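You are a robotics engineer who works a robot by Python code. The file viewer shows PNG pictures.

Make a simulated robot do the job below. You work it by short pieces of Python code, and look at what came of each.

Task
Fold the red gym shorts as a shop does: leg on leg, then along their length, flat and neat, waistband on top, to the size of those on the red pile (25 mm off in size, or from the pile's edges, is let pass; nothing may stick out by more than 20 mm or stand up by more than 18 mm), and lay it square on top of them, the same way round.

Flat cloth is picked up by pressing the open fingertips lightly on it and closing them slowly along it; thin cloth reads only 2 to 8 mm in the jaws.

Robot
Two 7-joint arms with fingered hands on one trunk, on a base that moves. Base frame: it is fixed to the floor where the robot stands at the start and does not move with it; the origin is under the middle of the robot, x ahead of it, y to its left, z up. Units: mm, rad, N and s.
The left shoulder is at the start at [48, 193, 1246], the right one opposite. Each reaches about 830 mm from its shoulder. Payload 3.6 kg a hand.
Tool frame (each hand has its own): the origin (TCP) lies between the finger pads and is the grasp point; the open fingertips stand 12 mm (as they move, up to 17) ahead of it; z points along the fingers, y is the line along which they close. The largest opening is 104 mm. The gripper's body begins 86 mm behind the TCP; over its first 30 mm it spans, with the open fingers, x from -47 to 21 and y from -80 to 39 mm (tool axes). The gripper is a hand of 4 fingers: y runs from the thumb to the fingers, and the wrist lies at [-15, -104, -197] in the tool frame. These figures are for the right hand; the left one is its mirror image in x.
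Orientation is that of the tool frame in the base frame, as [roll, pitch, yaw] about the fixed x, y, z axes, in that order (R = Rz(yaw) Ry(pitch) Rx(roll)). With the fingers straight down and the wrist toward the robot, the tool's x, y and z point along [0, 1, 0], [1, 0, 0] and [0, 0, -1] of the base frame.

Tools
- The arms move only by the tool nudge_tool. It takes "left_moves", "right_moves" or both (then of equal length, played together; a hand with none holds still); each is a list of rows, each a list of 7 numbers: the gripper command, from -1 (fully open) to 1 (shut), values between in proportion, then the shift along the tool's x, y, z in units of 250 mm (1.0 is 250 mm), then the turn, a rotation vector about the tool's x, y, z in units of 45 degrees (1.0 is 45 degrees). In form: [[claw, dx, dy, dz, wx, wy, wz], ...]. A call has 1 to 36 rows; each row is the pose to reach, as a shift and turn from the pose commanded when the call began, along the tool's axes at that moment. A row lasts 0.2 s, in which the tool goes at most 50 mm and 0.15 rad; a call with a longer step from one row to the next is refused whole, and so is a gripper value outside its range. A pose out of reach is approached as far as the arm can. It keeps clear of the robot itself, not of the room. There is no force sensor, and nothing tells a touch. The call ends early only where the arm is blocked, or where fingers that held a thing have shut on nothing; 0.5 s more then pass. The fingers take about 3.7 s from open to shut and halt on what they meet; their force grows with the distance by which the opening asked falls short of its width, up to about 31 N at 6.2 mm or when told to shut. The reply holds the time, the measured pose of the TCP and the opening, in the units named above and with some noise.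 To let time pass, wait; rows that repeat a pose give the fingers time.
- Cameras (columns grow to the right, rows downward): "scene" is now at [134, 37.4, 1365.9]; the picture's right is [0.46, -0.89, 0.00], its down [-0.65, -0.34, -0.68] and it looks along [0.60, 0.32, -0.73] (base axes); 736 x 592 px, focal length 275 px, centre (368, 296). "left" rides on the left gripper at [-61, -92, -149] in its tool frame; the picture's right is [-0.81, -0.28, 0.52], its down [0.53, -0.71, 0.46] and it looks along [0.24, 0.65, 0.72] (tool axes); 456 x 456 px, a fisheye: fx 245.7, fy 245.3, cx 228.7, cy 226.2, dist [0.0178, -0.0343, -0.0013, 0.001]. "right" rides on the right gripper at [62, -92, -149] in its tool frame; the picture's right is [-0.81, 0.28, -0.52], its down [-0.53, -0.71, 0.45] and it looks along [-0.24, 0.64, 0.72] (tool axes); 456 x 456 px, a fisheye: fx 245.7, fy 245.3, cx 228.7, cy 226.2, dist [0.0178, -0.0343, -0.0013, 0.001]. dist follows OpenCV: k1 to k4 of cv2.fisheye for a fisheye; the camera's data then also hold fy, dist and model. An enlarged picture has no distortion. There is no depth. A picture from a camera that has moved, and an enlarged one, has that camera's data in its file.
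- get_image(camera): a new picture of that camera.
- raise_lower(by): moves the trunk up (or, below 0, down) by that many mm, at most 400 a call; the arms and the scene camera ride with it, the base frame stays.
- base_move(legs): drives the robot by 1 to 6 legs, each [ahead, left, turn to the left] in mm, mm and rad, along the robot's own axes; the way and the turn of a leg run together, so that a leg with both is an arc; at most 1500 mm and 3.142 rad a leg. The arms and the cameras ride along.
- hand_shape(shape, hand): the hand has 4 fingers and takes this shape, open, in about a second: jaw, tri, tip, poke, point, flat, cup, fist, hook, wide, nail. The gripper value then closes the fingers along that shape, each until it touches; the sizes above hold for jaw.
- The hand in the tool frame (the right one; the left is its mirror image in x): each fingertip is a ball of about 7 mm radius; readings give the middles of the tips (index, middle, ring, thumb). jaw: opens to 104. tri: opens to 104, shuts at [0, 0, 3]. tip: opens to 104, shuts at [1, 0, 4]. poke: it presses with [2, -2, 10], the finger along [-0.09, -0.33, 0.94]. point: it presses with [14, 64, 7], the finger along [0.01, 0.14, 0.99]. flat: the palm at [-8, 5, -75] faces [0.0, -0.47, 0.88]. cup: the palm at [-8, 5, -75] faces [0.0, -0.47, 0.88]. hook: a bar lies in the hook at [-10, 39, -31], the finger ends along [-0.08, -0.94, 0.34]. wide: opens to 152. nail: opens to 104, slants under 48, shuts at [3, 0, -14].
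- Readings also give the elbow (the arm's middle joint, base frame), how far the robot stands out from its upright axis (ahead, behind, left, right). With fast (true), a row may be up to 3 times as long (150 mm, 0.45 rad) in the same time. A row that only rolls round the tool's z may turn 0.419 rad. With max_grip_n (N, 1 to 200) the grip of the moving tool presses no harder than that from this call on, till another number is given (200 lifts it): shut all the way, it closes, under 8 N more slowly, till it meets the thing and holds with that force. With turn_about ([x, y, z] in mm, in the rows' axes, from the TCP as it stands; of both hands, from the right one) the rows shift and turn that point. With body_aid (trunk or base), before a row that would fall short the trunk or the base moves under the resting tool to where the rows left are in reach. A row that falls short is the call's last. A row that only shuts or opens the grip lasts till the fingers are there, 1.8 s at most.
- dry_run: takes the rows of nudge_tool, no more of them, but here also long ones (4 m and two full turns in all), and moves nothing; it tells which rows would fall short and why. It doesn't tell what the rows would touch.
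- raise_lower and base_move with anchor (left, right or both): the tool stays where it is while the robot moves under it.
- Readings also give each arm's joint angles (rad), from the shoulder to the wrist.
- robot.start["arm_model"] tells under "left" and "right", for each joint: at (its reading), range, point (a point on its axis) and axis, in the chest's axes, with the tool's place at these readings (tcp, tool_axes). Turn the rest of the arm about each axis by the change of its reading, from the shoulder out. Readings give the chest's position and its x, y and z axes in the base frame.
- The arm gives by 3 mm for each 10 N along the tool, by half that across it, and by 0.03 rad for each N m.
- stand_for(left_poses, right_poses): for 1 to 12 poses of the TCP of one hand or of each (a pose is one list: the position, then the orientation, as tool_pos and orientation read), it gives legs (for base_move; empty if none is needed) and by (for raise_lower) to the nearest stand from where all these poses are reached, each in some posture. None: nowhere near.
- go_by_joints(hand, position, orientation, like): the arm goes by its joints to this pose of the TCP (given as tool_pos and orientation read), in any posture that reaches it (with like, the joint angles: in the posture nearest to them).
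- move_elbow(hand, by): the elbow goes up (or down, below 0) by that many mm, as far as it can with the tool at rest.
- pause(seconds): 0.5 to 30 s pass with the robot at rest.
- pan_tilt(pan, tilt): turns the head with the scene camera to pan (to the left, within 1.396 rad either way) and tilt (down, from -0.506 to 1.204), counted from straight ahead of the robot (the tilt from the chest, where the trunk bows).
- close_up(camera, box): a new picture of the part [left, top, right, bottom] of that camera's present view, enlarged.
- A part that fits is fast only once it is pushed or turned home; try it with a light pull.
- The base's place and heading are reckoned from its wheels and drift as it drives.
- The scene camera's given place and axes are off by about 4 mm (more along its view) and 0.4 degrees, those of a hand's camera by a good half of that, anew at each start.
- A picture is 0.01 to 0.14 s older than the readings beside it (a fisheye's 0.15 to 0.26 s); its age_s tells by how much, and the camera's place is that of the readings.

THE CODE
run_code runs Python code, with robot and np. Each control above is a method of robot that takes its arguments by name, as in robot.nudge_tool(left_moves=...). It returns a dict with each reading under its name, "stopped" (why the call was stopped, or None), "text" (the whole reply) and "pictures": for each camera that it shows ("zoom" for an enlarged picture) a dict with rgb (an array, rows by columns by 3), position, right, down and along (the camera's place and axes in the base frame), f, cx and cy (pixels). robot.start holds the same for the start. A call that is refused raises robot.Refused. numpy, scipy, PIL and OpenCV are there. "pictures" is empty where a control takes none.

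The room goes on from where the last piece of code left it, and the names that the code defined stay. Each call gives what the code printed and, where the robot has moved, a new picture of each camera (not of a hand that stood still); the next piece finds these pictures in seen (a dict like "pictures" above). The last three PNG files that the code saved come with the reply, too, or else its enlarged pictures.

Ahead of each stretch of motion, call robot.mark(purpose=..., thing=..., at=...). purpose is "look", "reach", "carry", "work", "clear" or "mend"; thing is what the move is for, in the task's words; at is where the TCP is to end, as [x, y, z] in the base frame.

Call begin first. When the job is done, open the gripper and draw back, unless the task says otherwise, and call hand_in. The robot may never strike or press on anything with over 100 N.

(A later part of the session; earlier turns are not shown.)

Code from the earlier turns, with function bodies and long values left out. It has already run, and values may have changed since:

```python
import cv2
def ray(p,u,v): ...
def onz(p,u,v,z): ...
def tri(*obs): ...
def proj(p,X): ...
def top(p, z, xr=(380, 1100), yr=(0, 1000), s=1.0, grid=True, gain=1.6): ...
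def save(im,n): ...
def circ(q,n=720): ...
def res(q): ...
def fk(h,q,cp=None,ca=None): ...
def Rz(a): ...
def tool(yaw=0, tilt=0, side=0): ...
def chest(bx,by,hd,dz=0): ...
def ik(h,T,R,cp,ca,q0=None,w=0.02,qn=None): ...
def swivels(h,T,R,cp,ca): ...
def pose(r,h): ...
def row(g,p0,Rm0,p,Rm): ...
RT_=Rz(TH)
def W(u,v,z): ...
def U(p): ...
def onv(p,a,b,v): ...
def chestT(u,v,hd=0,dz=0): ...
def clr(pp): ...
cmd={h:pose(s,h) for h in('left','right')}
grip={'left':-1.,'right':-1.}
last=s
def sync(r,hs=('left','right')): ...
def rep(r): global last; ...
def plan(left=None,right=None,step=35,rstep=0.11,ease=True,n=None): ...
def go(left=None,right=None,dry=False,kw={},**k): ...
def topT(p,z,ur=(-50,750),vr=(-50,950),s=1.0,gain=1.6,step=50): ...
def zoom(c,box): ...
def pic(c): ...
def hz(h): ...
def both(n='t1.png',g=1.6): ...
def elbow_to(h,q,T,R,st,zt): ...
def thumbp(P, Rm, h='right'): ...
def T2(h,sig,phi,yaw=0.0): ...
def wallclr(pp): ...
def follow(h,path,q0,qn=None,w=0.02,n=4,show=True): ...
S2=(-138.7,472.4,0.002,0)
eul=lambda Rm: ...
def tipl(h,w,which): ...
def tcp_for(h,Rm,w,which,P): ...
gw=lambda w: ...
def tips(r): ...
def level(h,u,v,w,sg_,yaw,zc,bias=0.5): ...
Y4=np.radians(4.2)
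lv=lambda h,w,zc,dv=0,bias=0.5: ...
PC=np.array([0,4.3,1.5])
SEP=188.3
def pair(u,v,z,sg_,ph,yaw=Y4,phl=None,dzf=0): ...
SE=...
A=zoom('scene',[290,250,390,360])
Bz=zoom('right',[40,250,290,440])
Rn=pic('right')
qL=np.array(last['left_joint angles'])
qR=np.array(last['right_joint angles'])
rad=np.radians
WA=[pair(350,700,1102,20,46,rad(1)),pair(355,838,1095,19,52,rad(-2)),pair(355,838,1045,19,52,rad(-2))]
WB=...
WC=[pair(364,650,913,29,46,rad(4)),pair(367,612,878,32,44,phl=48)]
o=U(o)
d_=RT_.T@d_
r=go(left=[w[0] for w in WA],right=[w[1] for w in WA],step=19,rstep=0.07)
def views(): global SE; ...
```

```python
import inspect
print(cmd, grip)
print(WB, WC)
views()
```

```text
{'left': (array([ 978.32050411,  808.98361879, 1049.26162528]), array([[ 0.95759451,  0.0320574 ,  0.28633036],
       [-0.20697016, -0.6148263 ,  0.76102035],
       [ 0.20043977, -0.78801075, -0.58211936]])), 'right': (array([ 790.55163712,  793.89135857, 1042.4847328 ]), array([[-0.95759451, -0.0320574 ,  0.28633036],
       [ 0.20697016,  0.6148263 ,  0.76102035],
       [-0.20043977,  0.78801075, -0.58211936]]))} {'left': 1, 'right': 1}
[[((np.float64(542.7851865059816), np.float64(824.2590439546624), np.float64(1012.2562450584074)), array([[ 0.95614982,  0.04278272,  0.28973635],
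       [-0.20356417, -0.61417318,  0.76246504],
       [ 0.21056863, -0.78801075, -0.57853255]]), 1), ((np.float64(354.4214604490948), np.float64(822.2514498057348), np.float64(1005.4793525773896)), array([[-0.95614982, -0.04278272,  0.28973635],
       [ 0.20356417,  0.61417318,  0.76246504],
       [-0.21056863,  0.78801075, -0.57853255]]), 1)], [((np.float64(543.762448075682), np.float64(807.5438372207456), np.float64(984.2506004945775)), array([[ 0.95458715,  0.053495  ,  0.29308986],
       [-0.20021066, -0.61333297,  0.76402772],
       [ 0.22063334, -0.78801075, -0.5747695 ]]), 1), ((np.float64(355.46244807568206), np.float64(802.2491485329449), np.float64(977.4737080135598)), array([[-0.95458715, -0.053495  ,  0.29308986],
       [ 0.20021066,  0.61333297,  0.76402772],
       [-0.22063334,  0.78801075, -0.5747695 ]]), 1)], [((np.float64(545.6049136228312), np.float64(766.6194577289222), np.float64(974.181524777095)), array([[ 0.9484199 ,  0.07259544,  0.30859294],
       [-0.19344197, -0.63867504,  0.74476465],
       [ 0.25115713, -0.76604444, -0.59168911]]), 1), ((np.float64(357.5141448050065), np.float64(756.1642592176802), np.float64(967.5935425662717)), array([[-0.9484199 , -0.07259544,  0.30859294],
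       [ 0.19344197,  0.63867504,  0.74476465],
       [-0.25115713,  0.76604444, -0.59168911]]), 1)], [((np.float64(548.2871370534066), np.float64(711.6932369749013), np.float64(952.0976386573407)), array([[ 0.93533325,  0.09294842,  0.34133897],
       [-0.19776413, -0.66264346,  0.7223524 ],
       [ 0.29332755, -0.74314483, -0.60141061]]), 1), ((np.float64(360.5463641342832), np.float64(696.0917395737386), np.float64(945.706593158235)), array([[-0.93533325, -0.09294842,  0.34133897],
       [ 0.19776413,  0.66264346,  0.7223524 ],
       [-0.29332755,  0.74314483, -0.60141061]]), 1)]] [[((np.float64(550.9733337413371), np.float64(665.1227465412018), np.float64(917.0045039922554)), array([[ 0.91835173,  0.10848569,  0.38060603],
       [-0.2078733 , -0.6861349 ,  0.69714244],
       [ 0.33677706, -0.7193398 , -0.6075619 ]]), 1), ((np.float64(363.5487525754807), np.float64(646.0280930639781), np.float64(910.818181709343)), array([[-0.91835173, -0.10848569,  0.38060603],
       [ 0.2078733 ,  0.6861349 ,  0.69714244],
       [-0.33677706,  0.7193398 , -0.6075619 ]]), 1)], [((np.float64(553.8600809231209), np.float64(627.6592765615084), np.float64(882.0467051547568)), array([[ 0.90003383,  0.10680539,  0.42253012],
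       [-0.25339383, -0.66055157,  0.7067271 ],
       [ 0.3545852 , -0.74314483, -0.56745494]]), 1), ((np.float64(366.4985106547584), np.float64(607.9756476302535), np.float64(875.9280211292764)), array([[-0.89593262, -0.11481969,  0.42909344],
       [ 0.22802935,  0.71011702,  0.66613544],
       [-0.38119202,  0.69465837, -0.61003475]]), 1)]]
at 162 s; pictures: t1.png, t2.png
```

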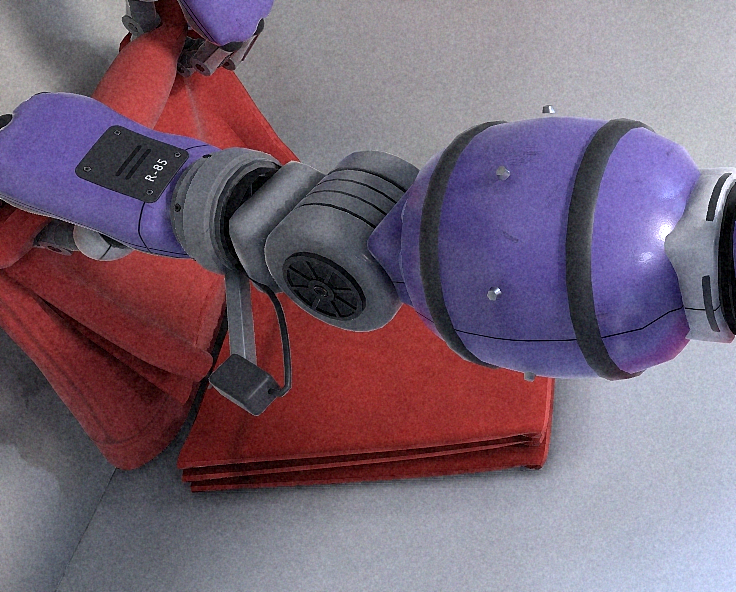

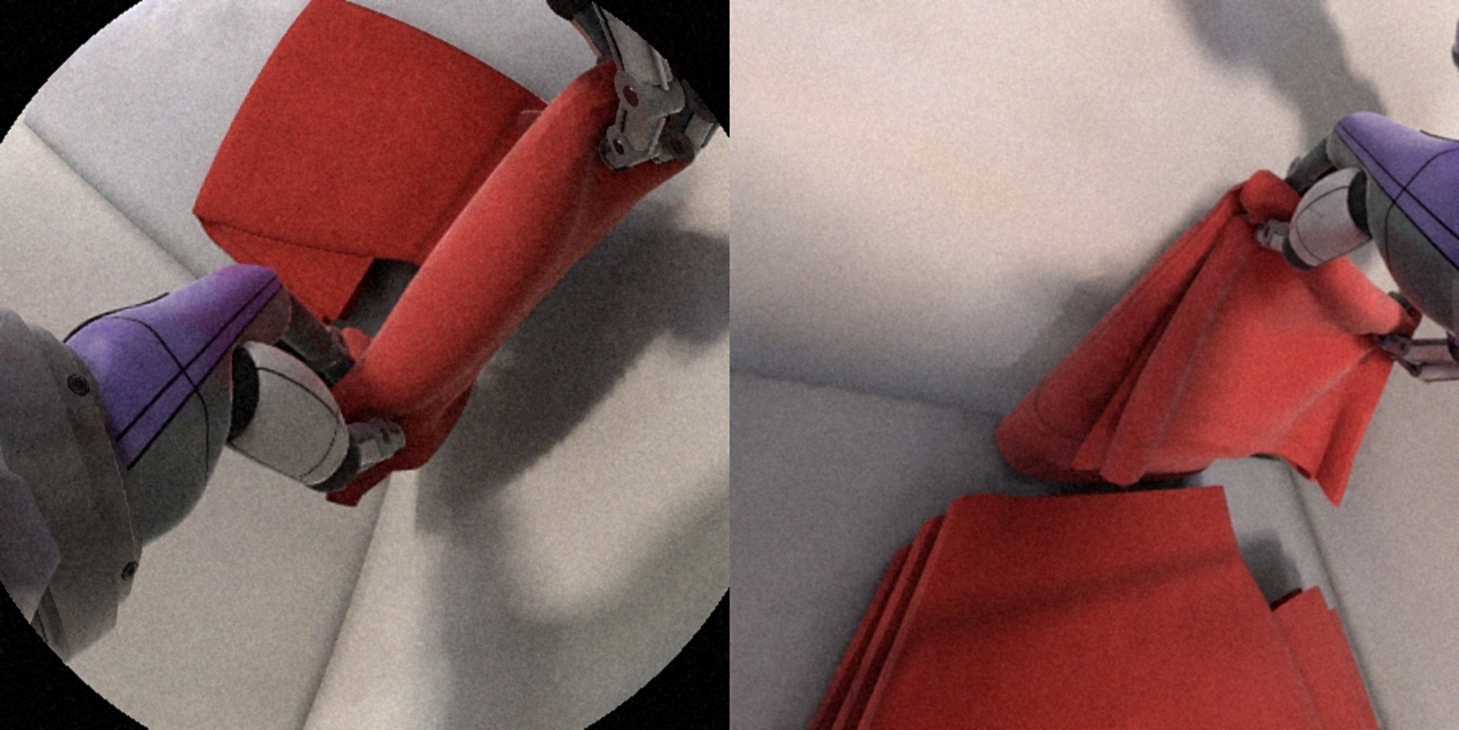

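```python
WB=[pair(355,828,1013,20,52,rad(-1)),pair(356,800,995,21,52,0),pair(358,755,977,23,50,rad(1.5)),pair(361,700,950,26,48,rad(3))]
for i,h in enumerate(('left','right')):
    p0=(S2,tuple(U(cmd[h][0])),cmd[h][1])
    follow(h,[p0]+[(S2,w[i][0],w[i][1]) for w in WB+WC],last[h+'_joint angles'])
go(left=[w[0] for w in WB+WC],right=[w[1] for w in WB+WC],step=18,rstep=0.07,dry=True)
print(PC,SEP)
```

```text
l (-138.7, 472.4, 0.002, 0) [ 543.  833. 1049.] e 0 el [ 202.  772. 1260.] wr [ 490.  748. 1249.] clr 57 q [ 1.99  0.44 -1.77  0.64  1.47 -1.29 -1.61] m 0.6
l (-138.7, 472.4, 0.002, 0) [ 543.  826. 1017.] e 0 el [ 202.  773. 1245.] wr [ 488.  741. 1217.] clr 56 q [ 1.94  0.44 -1.78  0.67  1.45 -1.23 -1.56] m 0.63
l (-138.7, 472.4, 0.002, 0) [544. 802. 999.] e 0 el [ 204.  765. 1237.] wr [ 487.  716. 1198.] clr 58 q [ 1.91  0.42 -1.79  0.7   1.43 -1.21 -1.48] m 0.66
l (-138.7, 472.4, 0.002, 0) [546. 762. 981.] e 0 el [ 208.  753. 1229.] wr [ 484.  684. 1182.] clr 67 q [ 1.89  0.38 -1.79  0.74  1.42 -1.17 -1.39] m 0.7
l (-138.7, 472.4, 0.002, 0) [548. 712. 954.] e 0 el [ 212.  734. 1216.] wr [ 479.  641. 1155.] clr 80 q [ 1.84  0.31 -1.8   0.76  1.39 -1.1  -1.28] m 0.71
l (-138.7, 472.4, 0.002, 0) [551. 665. 917.] e 0 el [ 214.  706. 1194.] wr [ 473.  603. 1117.] clr 101 q [ 1.78  0.22 -1.81  0.71  1.35 -1.01 -1.22] m 0.63
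l (-138.7, 472.4, 0.002, 0) [554. 628. 882.] e 0 el [ 211.  661. 1169.] wr [ 467.  561. 1077.] clr 132 q [ 1.7   0.08 -1.84  0.55  1.31 -0.94 -1.22] m 0.48
r (-138.7, 472.4, 0.002, 0) [ 354.  834. 1042.] e 0 el [ 192.  358. 1140.] wr [ 297.  621. 1078.] clr 304 q [ 1.57 -0.16 -1.67  1.08  1.38  0.2  -0.3 ] m 0.24
r (-138.7, 472.4, 0.002, 0) [ 354.  824. 1010.] e 0 el [ 190.  357. 1134.] wr [ 297.  611. 1045.] clr 303 q [ 1.56 -0.16 -1.76  1.04  1.32  0.3  -0.21] m 0.24
r (-138.7, 472.4, 0.002, 0) [355. 796. 992.] e 0 el [ 193.  332. 1127.] wr [ 299.  583. 1027.] clr 297 q [ 1.55 -0.08 -1.79  1.11  1.29  0.34 -0.21] m 0.32
r (-138.7, 472.4, 0.002, 0) [358. 751. 975.] e 0 el [ 196.  291. 1123.] wr [ 300.  539. 1015.] clr 287 q [ 1.54  0.05 -1.81  1.23  1.28  0.34 -0.26] m 0.45
r (-138.7, 472.4, 0.002, 0) [361. 696. 948.] e 0 el [ 193.  248. 1119.] wr [298. 486. 993.] clr 277 q [ 1.53  0.19 -1.85  1.33  1.24  0.39 -0.29] m 0.59
r (-138.7, 472.4, 0.002, 0) [364. 646. 911.] e 0 el [ 185.  218. 1111.] wr [295. 439. 960.] clr 262 q [ 1.5   0.29 -1.91  1.34  1.18  0.46 -0.3 ] m 0.65
r (-138.7, 472.4, 0.002, 0) [366. 608. 876.] e 0 el [ 174.  201. 1099.] wr [289. 405. 929.] clr 246 q [ 1.45  0.34 -1.94  1.31  1.14  0.53 -0.34] m 0.62
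rows 20 every row is in reach
left fingertips at the last pose, as now bent (base frame): [[1006.0, 601.0, 867.0], [1018.0, 600.0, 875.0], [1034.0, 596.0, 888.0], [1000.0, 612.0, 882.0]]
right fingertips at the last pose, as now bent (base frame): [[816.0, 584.0, 879.0], [830.0, 577.0, 882.0], [847.0, 567.0, 889.0], [819.0, 568.0, 870.0]]
[0.  4.3 1.5] 188.3
at 162 s; pictures: scene
```

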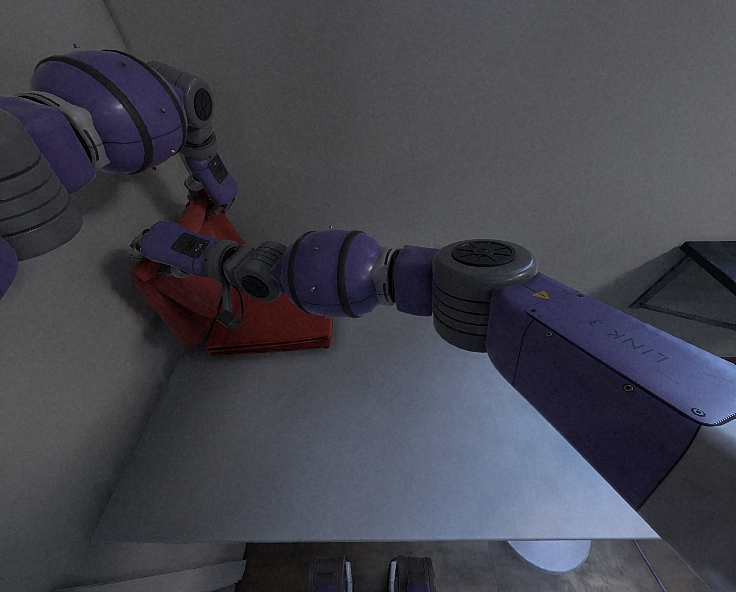

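```python
robot.mark(purpose='carry',thing='red gym shorts onto the red pile',at=[float(x) for x in W(367,604,872)])
r=go(left=[w[0] for w in WB],right=[w[1] for w in WB],step=18,rstep=0.07)
views()
```

```text
t 164.6 base [-138.7  472.4] 0.002 chest [358.6, 391.0, 1252.1]
left tcp [548.1 710.7 954.1] d [-0.1 -1.   0. ] w 5.3 el [ 212.  734. 1212.] q [ 1.83  0.32 -1.75  0.76  1.35 -1.12 -1.29] tipz [5.4, 4.2, 0.7, 1.0]
right tcp [360.5 695.9 947.5] d [ 0.  -0.2 -0.2] w 2.5 el [ 182.  243. 1099.] q [ 1.45  0.2  -1.72  1.32  0.99  0.3  -0.14] tipz [5.2, 4.8, 0.2, 1.5]
fan clr 270
at 165 s; pictures: scene, right, left, t1.png, t2.png
```

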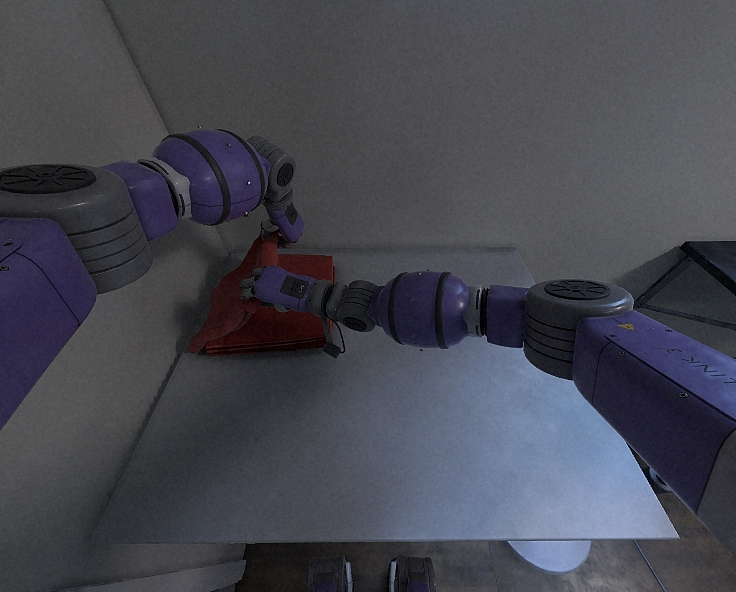

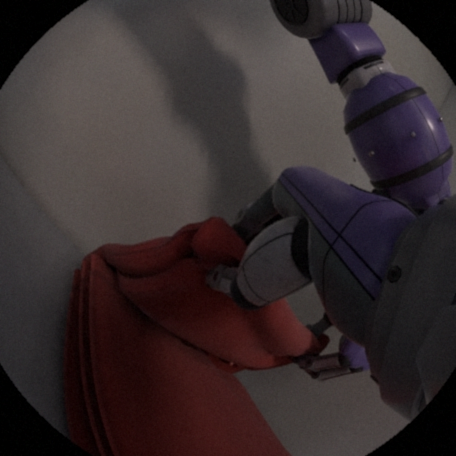

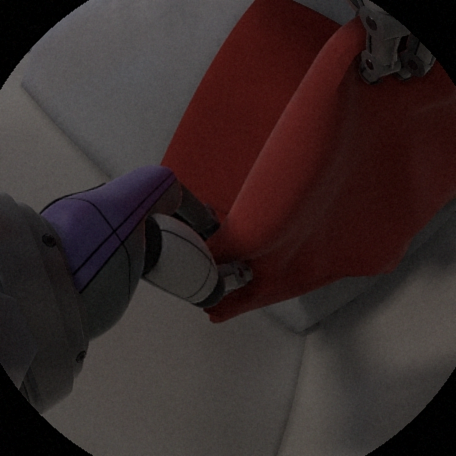

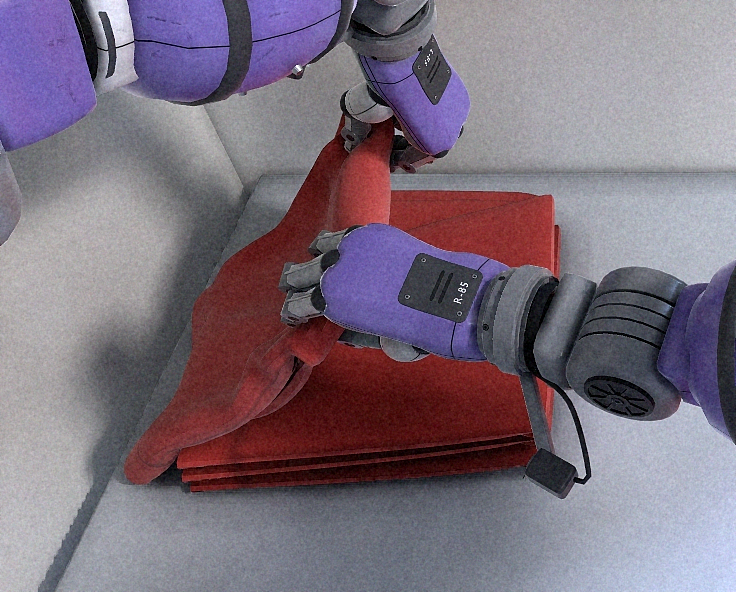

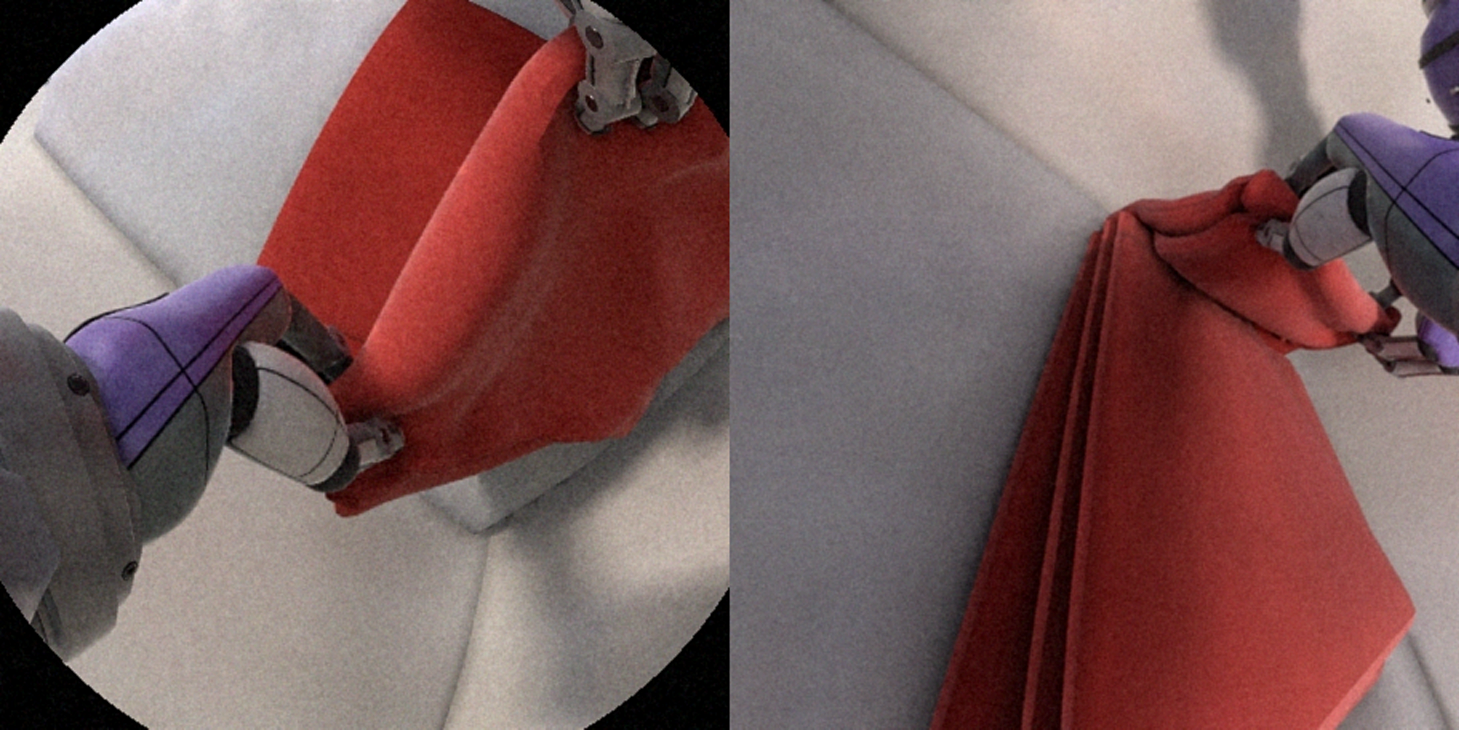

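```python
a=zoom('right',[70,200,340,400]);save(np.clip(cv2.resize(a['rgb'],None,fx=2,fy=2,interpolation=cv2.INTER_CUBIC)*2.8,0,255).astype('u1'),'t1.png')
a=zoom('scene',[180,250,290,360]);save(np.clip(a['rgb']*2.8,0,255).astype('u1'),'t2.png')
```

```text
at 165 s; pictures: t1.png, t2.png
```

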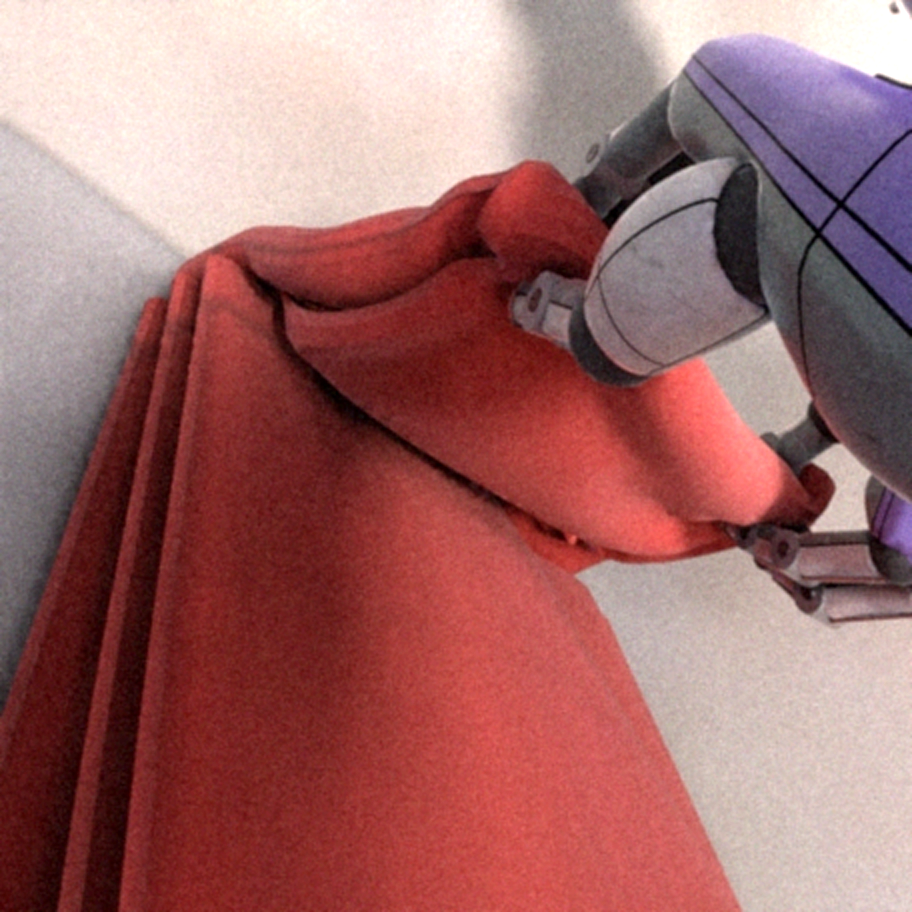

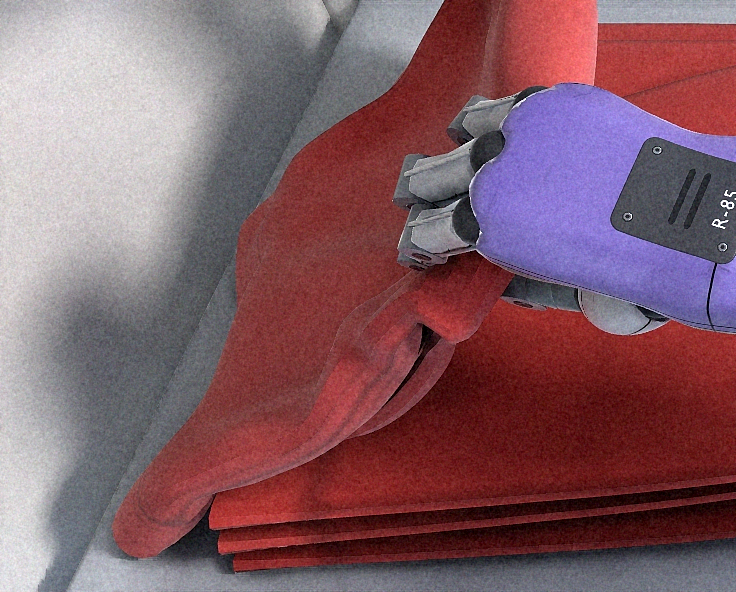

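```python
WC=[pair(364,652,916,29,46,rad(4)),pair(366,618,884,32,44,phl=48)]
r=go(left=[w[0] for w in WC],right=[w[1] for w in WC],step=16,rstep=0.07)
views()
print(r['pictures'].keys())
save(topT(SE,853,ur=(250,700),vr=(480,920),s=2,gain=2.4),'t3.png')
```

```text
t 167.0 base [-138.7  472.4] 0.002 chest [358.3, 391.4, 1252.3]
left tcp [552.2 633.1 887.6] d [-0.6 -0.6 -0.4] w 5.3 el [ 213.  674. 1174.] q [ 1.72  0.13 -1.83  0.62  1.3  -0.96 -1.19] tipz [5.4, 4.2, 0.7, 1.0]
right tcp [365.4 614.9 882.3] d [-0.2  0.9  0.4] w 2.3 el [ 162.  197. 1083.] q [ 1.38  0.35 -1.79  1.32  0.95  0.43 -0.24] tipz [5.2, 5.1, 0.2, 1.5]
fan clr 237
dict_keys([])
at 167 s; pictures: scene, right, left, t1.png, t2.png, t3.png
```

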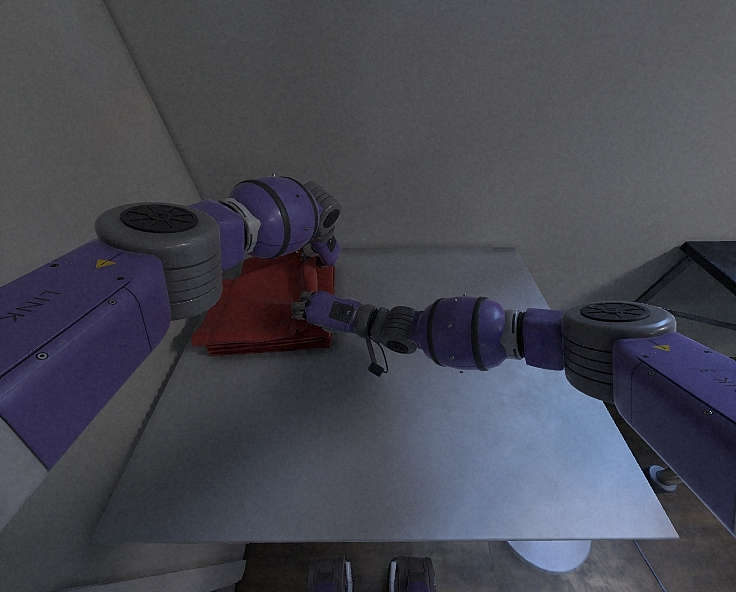

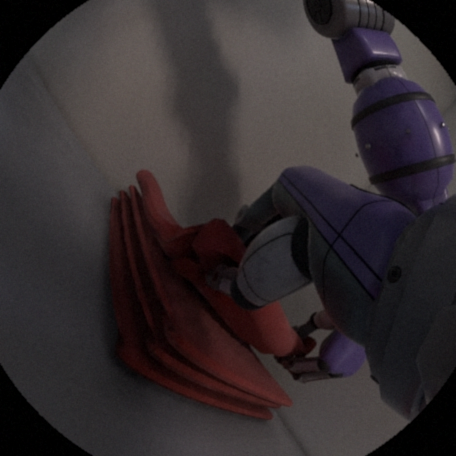

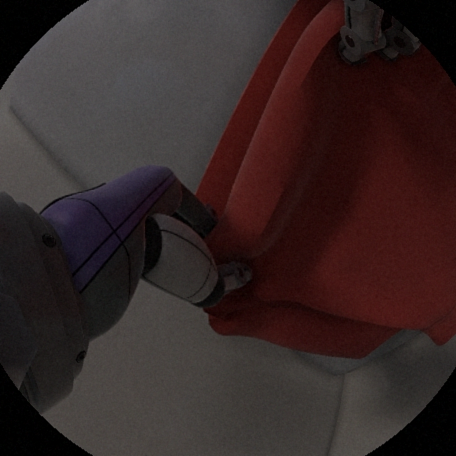

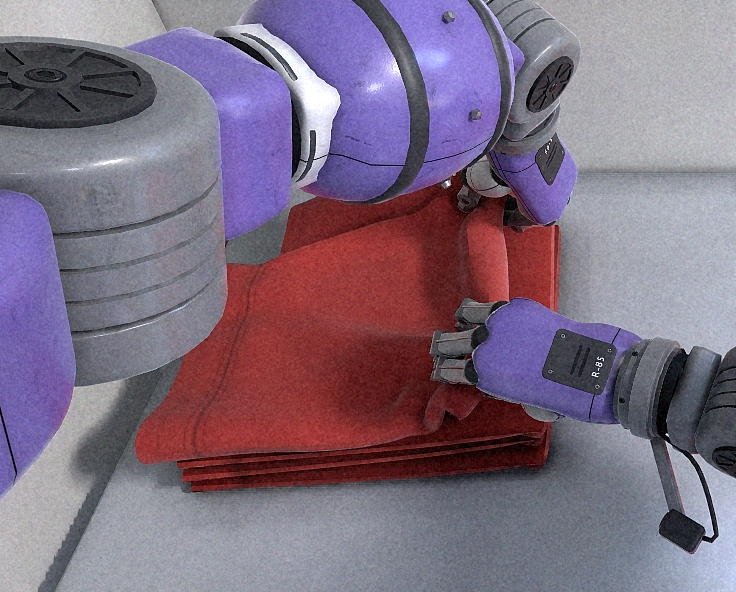

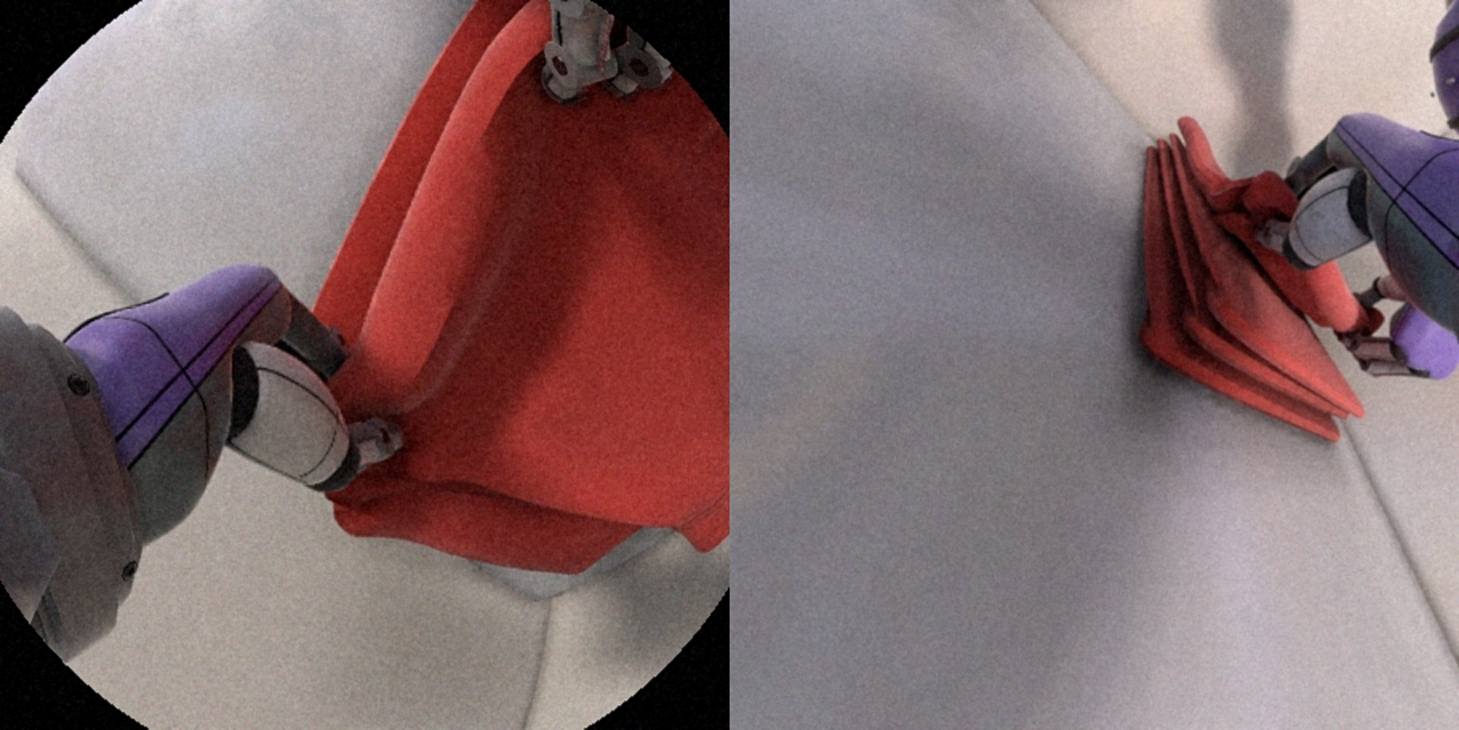

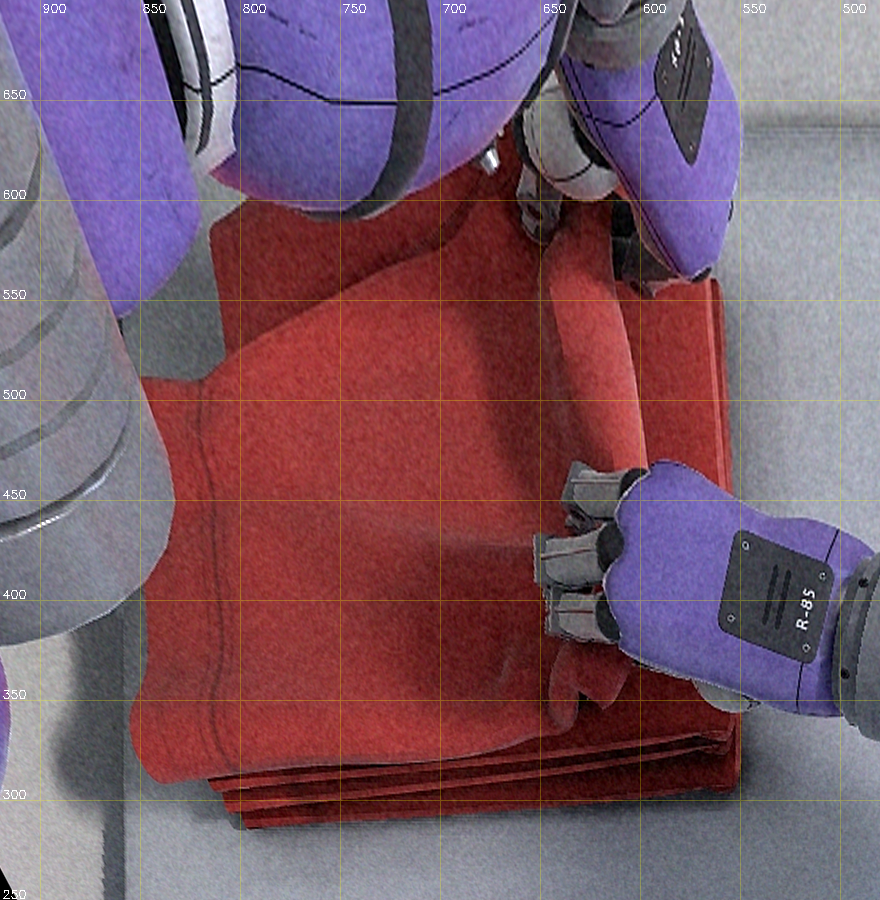

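```python
w=pair(368,597,874,32,45,phl=50)
robot.mark(purpose='carry',thing='red gym shorts onto the red pile',at=[float(x) for x in W(*w[1][0])])
r=go(left=[w[0]],right=[w[1]],step=10,rstep=0.07)
if r:
    tips(r)
    views()
    save(topT(SE,858,ur=(250,700),vr=(480,920),s=2,gain=2.4),'t3.png')
```

```text
t 168.2 base [-138.7  472.4] 0.002 chest [358.3, 391.3, 1252.3]
left tcp [554.5 612.5 878.1] d [-0.4 -0.  -0. ] w 5.3 el [ 208.  629. 1161.] q [ 1.67 -0.02 -1.83  0.41  1.29 -0.95 -1.26] tipz [5.4, 4.2, 0.7, 1.0]
right tcp [367.6 593.9 872.3] d [0.  0.9 0.4] w 2.3 el [ 160.  188. 1084.] q [ 1.38  0.38 -1.83  1.29  0.91  0.51 -0.18] tipz [5.2, 5.1, 0.2, 1.1]
fan clr 229
left [array([552.5, 609.6, 862.7]), array([565. , 606. , 871.4]), array([579.6, 600.4, 883.7]), array([547.9, 619.1, 878.6])] [-6.0, 13.6, 5.4] [-7.9, -4.9, 1.0]
right [array([362. , 608.8, 875.1]), array([374.5, 601.4, 877.2]), array([392.1, 589. , 886.2]), array([363.8, 591.5, 864.9])] [8.4, 12.8, 5.2] [5.3, -6.7, 1.1]
at 168 s; pictures: scene, right, left, t1.png, t2.png, t3.png
```

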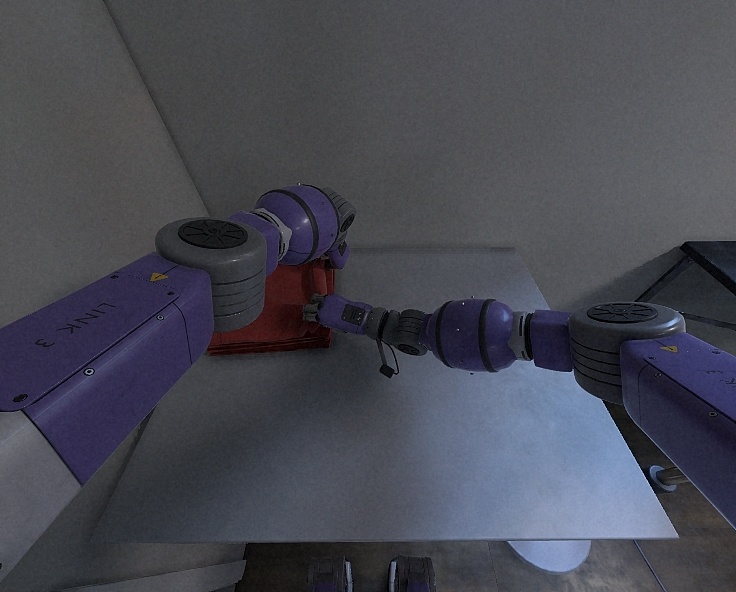

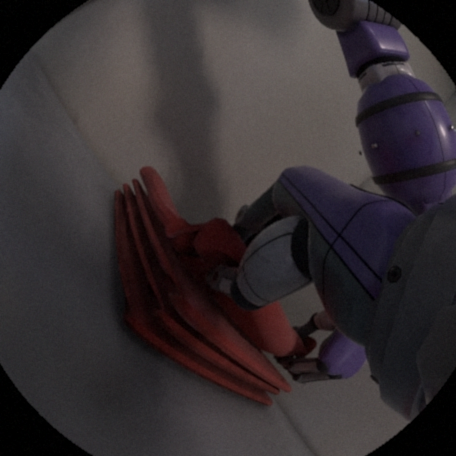

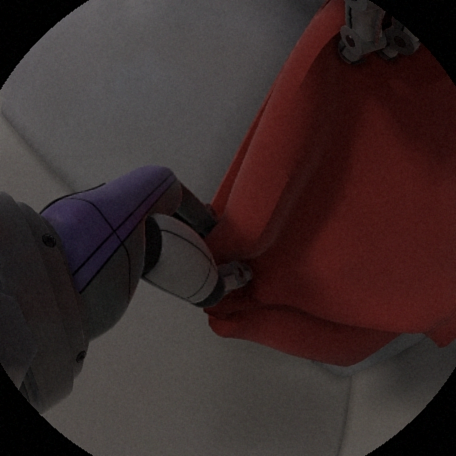

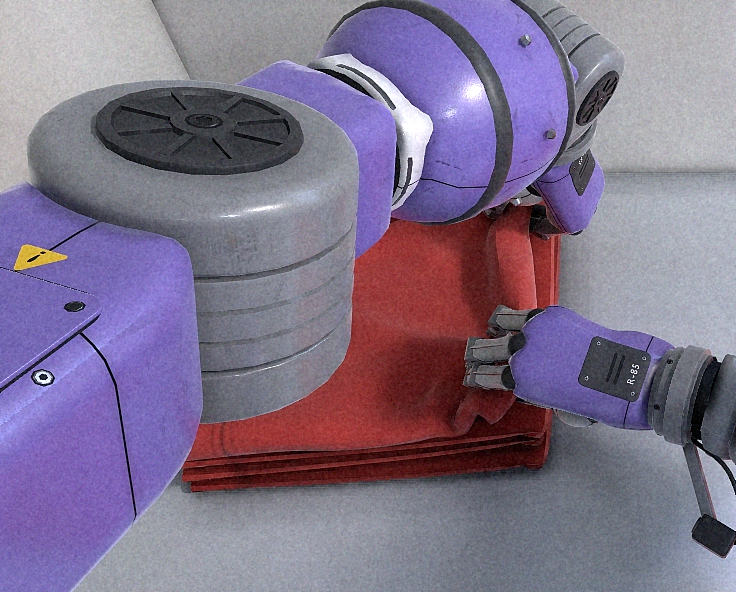

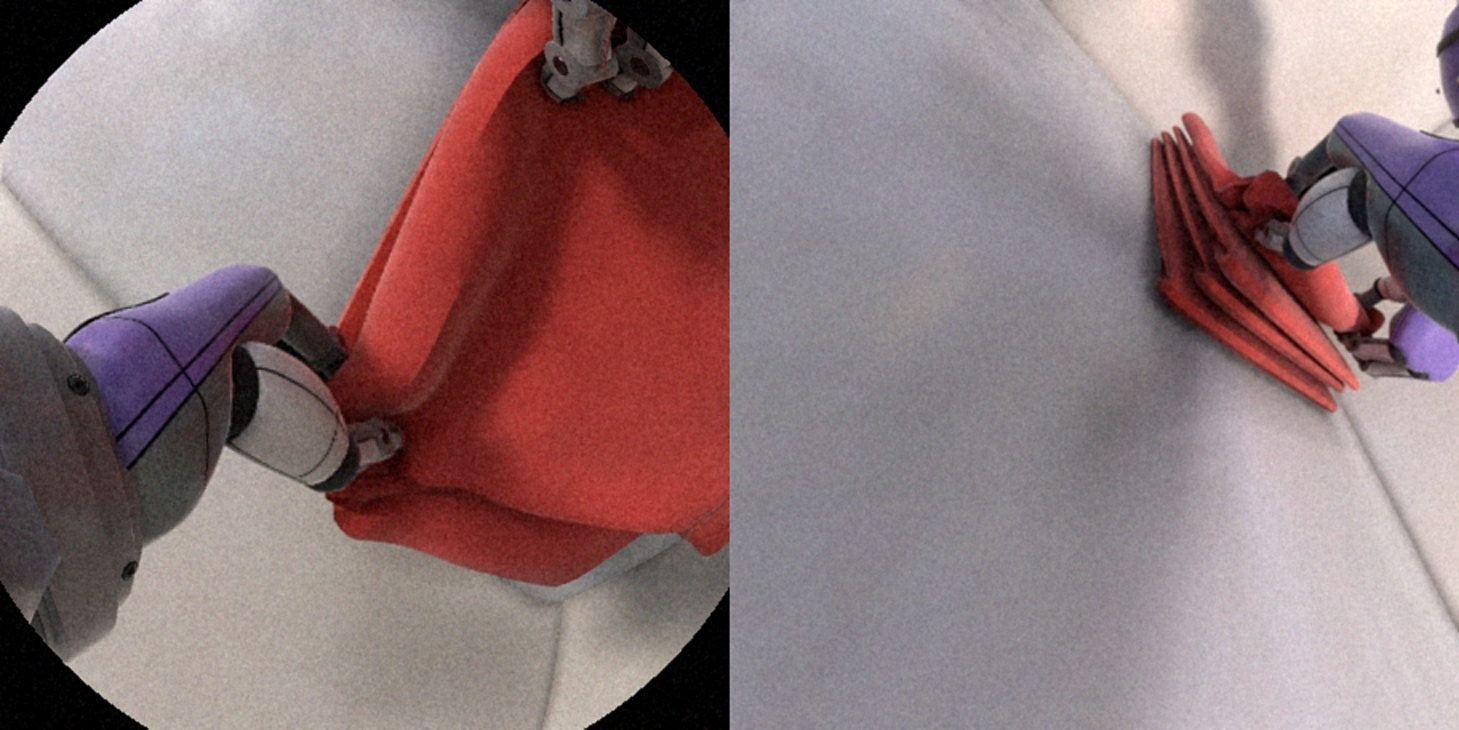

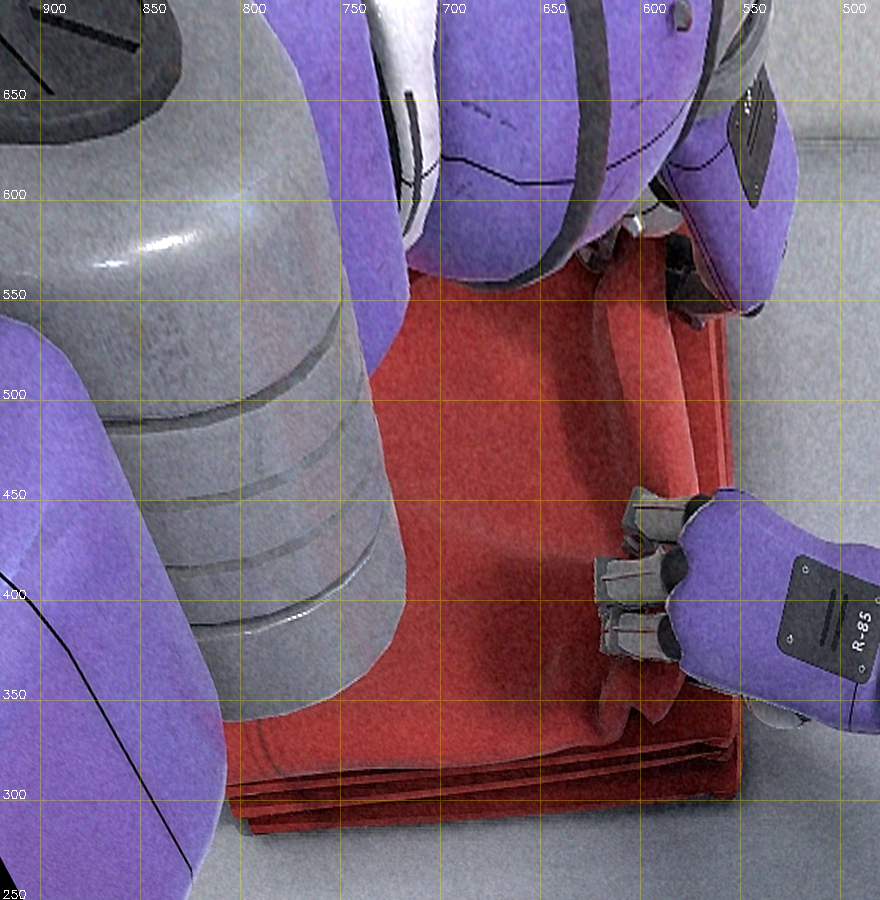

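```python
L0=np.array(U(cmd['left'][0]));R0_=np.array(U(cmd['right'][0]));RL=cmd['left'][1];RR=cmd['right'][1]
g=gw(28)
l1=[(tuple(L0+[0,-2,8]),RL,g)];r1=[(tuple(R0_+[0,-2,8]),RR,g)]
l2=[(tuple(L0+[-12,-35,16]),RL,g),(tuple(L0+[-30,-62,45]),T2('left',32,44,Y4),g),(tuple(L0+[-55,-75,100]),T2('left',30,34,Y4),g)]
r2=[(tuple(R0_+[-3,-38,11]),RR,g),(tuple(R0_+[-10,-72,32]),T2('right',30,42,Y4),g),(tuple(R0_+[-20,-105,80]),T2('right',26,34,Y4),g)]
follow('left',[(S2,tuple(L0),RL)]+[(S2,a,b) for a,b,c in l1+l2],last['left_joint angles'])
follow('right',[(S2,tuple(R0_),RR)]+[(S2,a,b) for a,b,c in r1+r2],last['right_joint angles'])
go(left=l1+l2,right=r1+r2,step=14,rstep=0.08,dry=True)
```

```text
l (-138.7, 472.4, 0.002, 0) [555. 612. 878.] e 0 el [ 206.  623. 1160.] wr [ 468.  539. 1071.] clr 206 q [ 1.66 -0.04 -1.82  0.36  1.3  -0.95 -1.29] m 0.33
l (-138.7, 472.4, 0.002, 0) [555. 610. 886.] e 0 el [ 209.  631. 1166.] wr [ 468.  537. 1079.] clr 198 q [ 1.68 -0.02 -1.83  0.42  1.29 -0.97 -1.25] m 0.38
l (-138.7, 472.4, 0.002, 0) [543. 578. 894.] e 0 el [ 211.  630. 1174.] wr [ 456.  504. 1087.] clr 197 q [ 1.71 -0.02 -1.85  0.55  1.26 -1.02 -1.12] m 0.38
l (-138.7, 472.4, 0.002, 0) [525. 550. 923.] e 0 el [ 218.  669. 1200.] wr [ 437.  497. 1122.] clr 160 q [ 1.8   0.1  -1.83  0.87  1.25 -1.05 -0.94] m 0.51
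l (-138.7, 472.4, 0.002, 0) [500. 538. 978.] e 0 el [ 216.  722. 1233.] wr [ 416.  518. 1184.] clr 108 q [ 1.89  0.27 -1.74  1.17  1.31 -1.08 -0.81] m 0.68
r (-138.7, 472.4, 0.002, 0) [368. 593. 872.] e 0 el [ 159.  187. 1082.] wr [290. 389. 922.] clr 227 q [ 1.36  0.39 -1.82  1.3   0.92  0.5  -0.2 ] m 0.75
r (-138.7, 472.4, 0.002, 0) [368. 591. 880.] e 0 el [ 159.  181. 1086.] wr [290. 387. 930.] clr 222 q [ 1.38  0.41 -1.81  1.33  0.92  0.48 -0.21] m 0.76
r (-138.7, 472.4, 0.002, 0) [364. 555. 883.] e 0 el [ 153.  153. 1096.] wr [287. 351. 933.] clr 196 q [ 1.4   0.5  -1.84  1.4   0.9   0.52 -0.18] m 0.72
r (-138.7, 472.4, 0.002, 0) [358. 521. 904.] e 0 el [ 152.  120. 1129.] wr [286. 318. 966.] clr 173 q [ 1.51  0.62 -1.91  1.54  0.88  0.47 -0.11] m 0.66
r (-138.7, 472.4, 0.002, 0) [348. 488. 952.] e 0 el [ 155.   90. 1203.] wr [ 288.  294. 1046.] clr 170 q [ 1.8   0.73 -2.08  1.75  0.83  0.33  0.07] m 0.49
rows 18 every row is in reach
left fingertips at the last pose, as now bent (base frame): [[960.0, 503.0, 964.0], [972.0, 504.0, 973.0], [988.0, 504.0, 986.0], [954.0, 517.0, 977.0]]
right fingertips at the last pose, as now bent (base frame): [[806.0, 462.0, 953.0], [820.0, 458.0, 955.0], [839.0, 450.0, 964.0], [810.0, 445.0, 947.0]]
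at 168 s; pictures: scene
```

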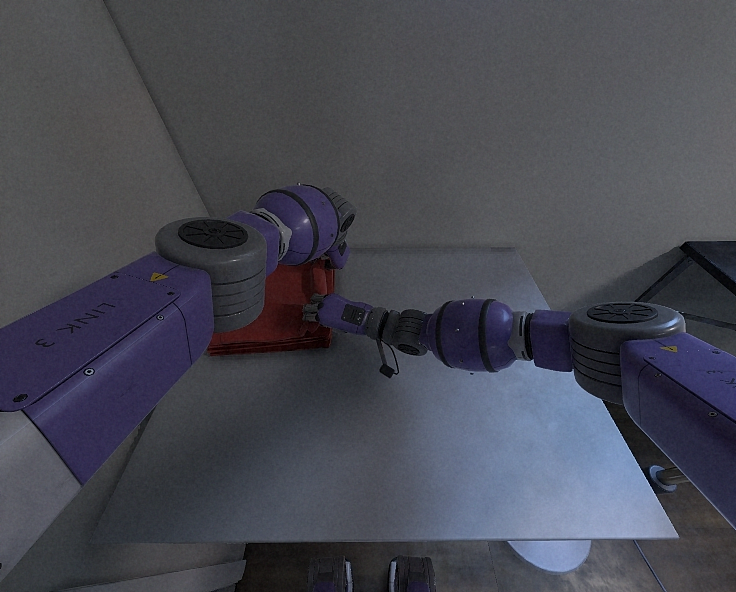

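```python
robot.mark(purpose='clear',thing='red gym shorts',at=[float(x) for x in W(*(R0_+[-20,-105,80]))])
g=gw(36)
l1=[(tuple(L0+[0,-1,2]),RL,gw(12)),(tuple(L0+[-1,-4,10]),RL,g)];r1=[(tuple(R0_+[0,-1,1]),RR,gw(12)),(tuple(R0_+[0,-4,8]),RR,g)]
r=go(left=l1,right=r1,step=14,rstep=0.08,ease=False,n=8)
if r:
    tips(r);views()
```

```text
t 170.6 base [-138.7  472.4] 0.002 chest [358.3, 391.2, 1252.3]
left tcp [554.3 608.7 888.2] d [0.4 0.3 0.1] w 35.9 el [ 210.  636. 1168.] q [ 1.7   0.01 -1.83  0.48  1.28 -0.98 -1.22] tipz [4.0, 3.6, 0.4, 3.1]
right tcp [367.5 588.8 879.9] d [-0.  -0.2  0. ] w 34.7 el [ 159.  180. 1087.] q [ 1.39  0.41 -1.82  1.33  0.92  0.48 -0.19] tipz [3.4, 4.6, -0.4, 3.0]
fan clr 221
left [array([551.9, 597.6, 864.6]), array([567.1, 591.3, 870.9]), array([580.4, 583.4, 878.7]), array([554.9, 626.3, 905.2])] [-6.4, 25.1, 4.0] [0.3, -24.2, 3.1]
right [array([362.9, 610.5, 893.7]), array([377.8, 605.6, 898.3]), array([390. , 597.6, 907.8]), array([369.8, 572.7, 859.8])] [5.5, 25.3, 3.4] [0.5, -25.7, 3.0]
at 171 s; pictures: scene, right, left, t1.png, t2.png
```

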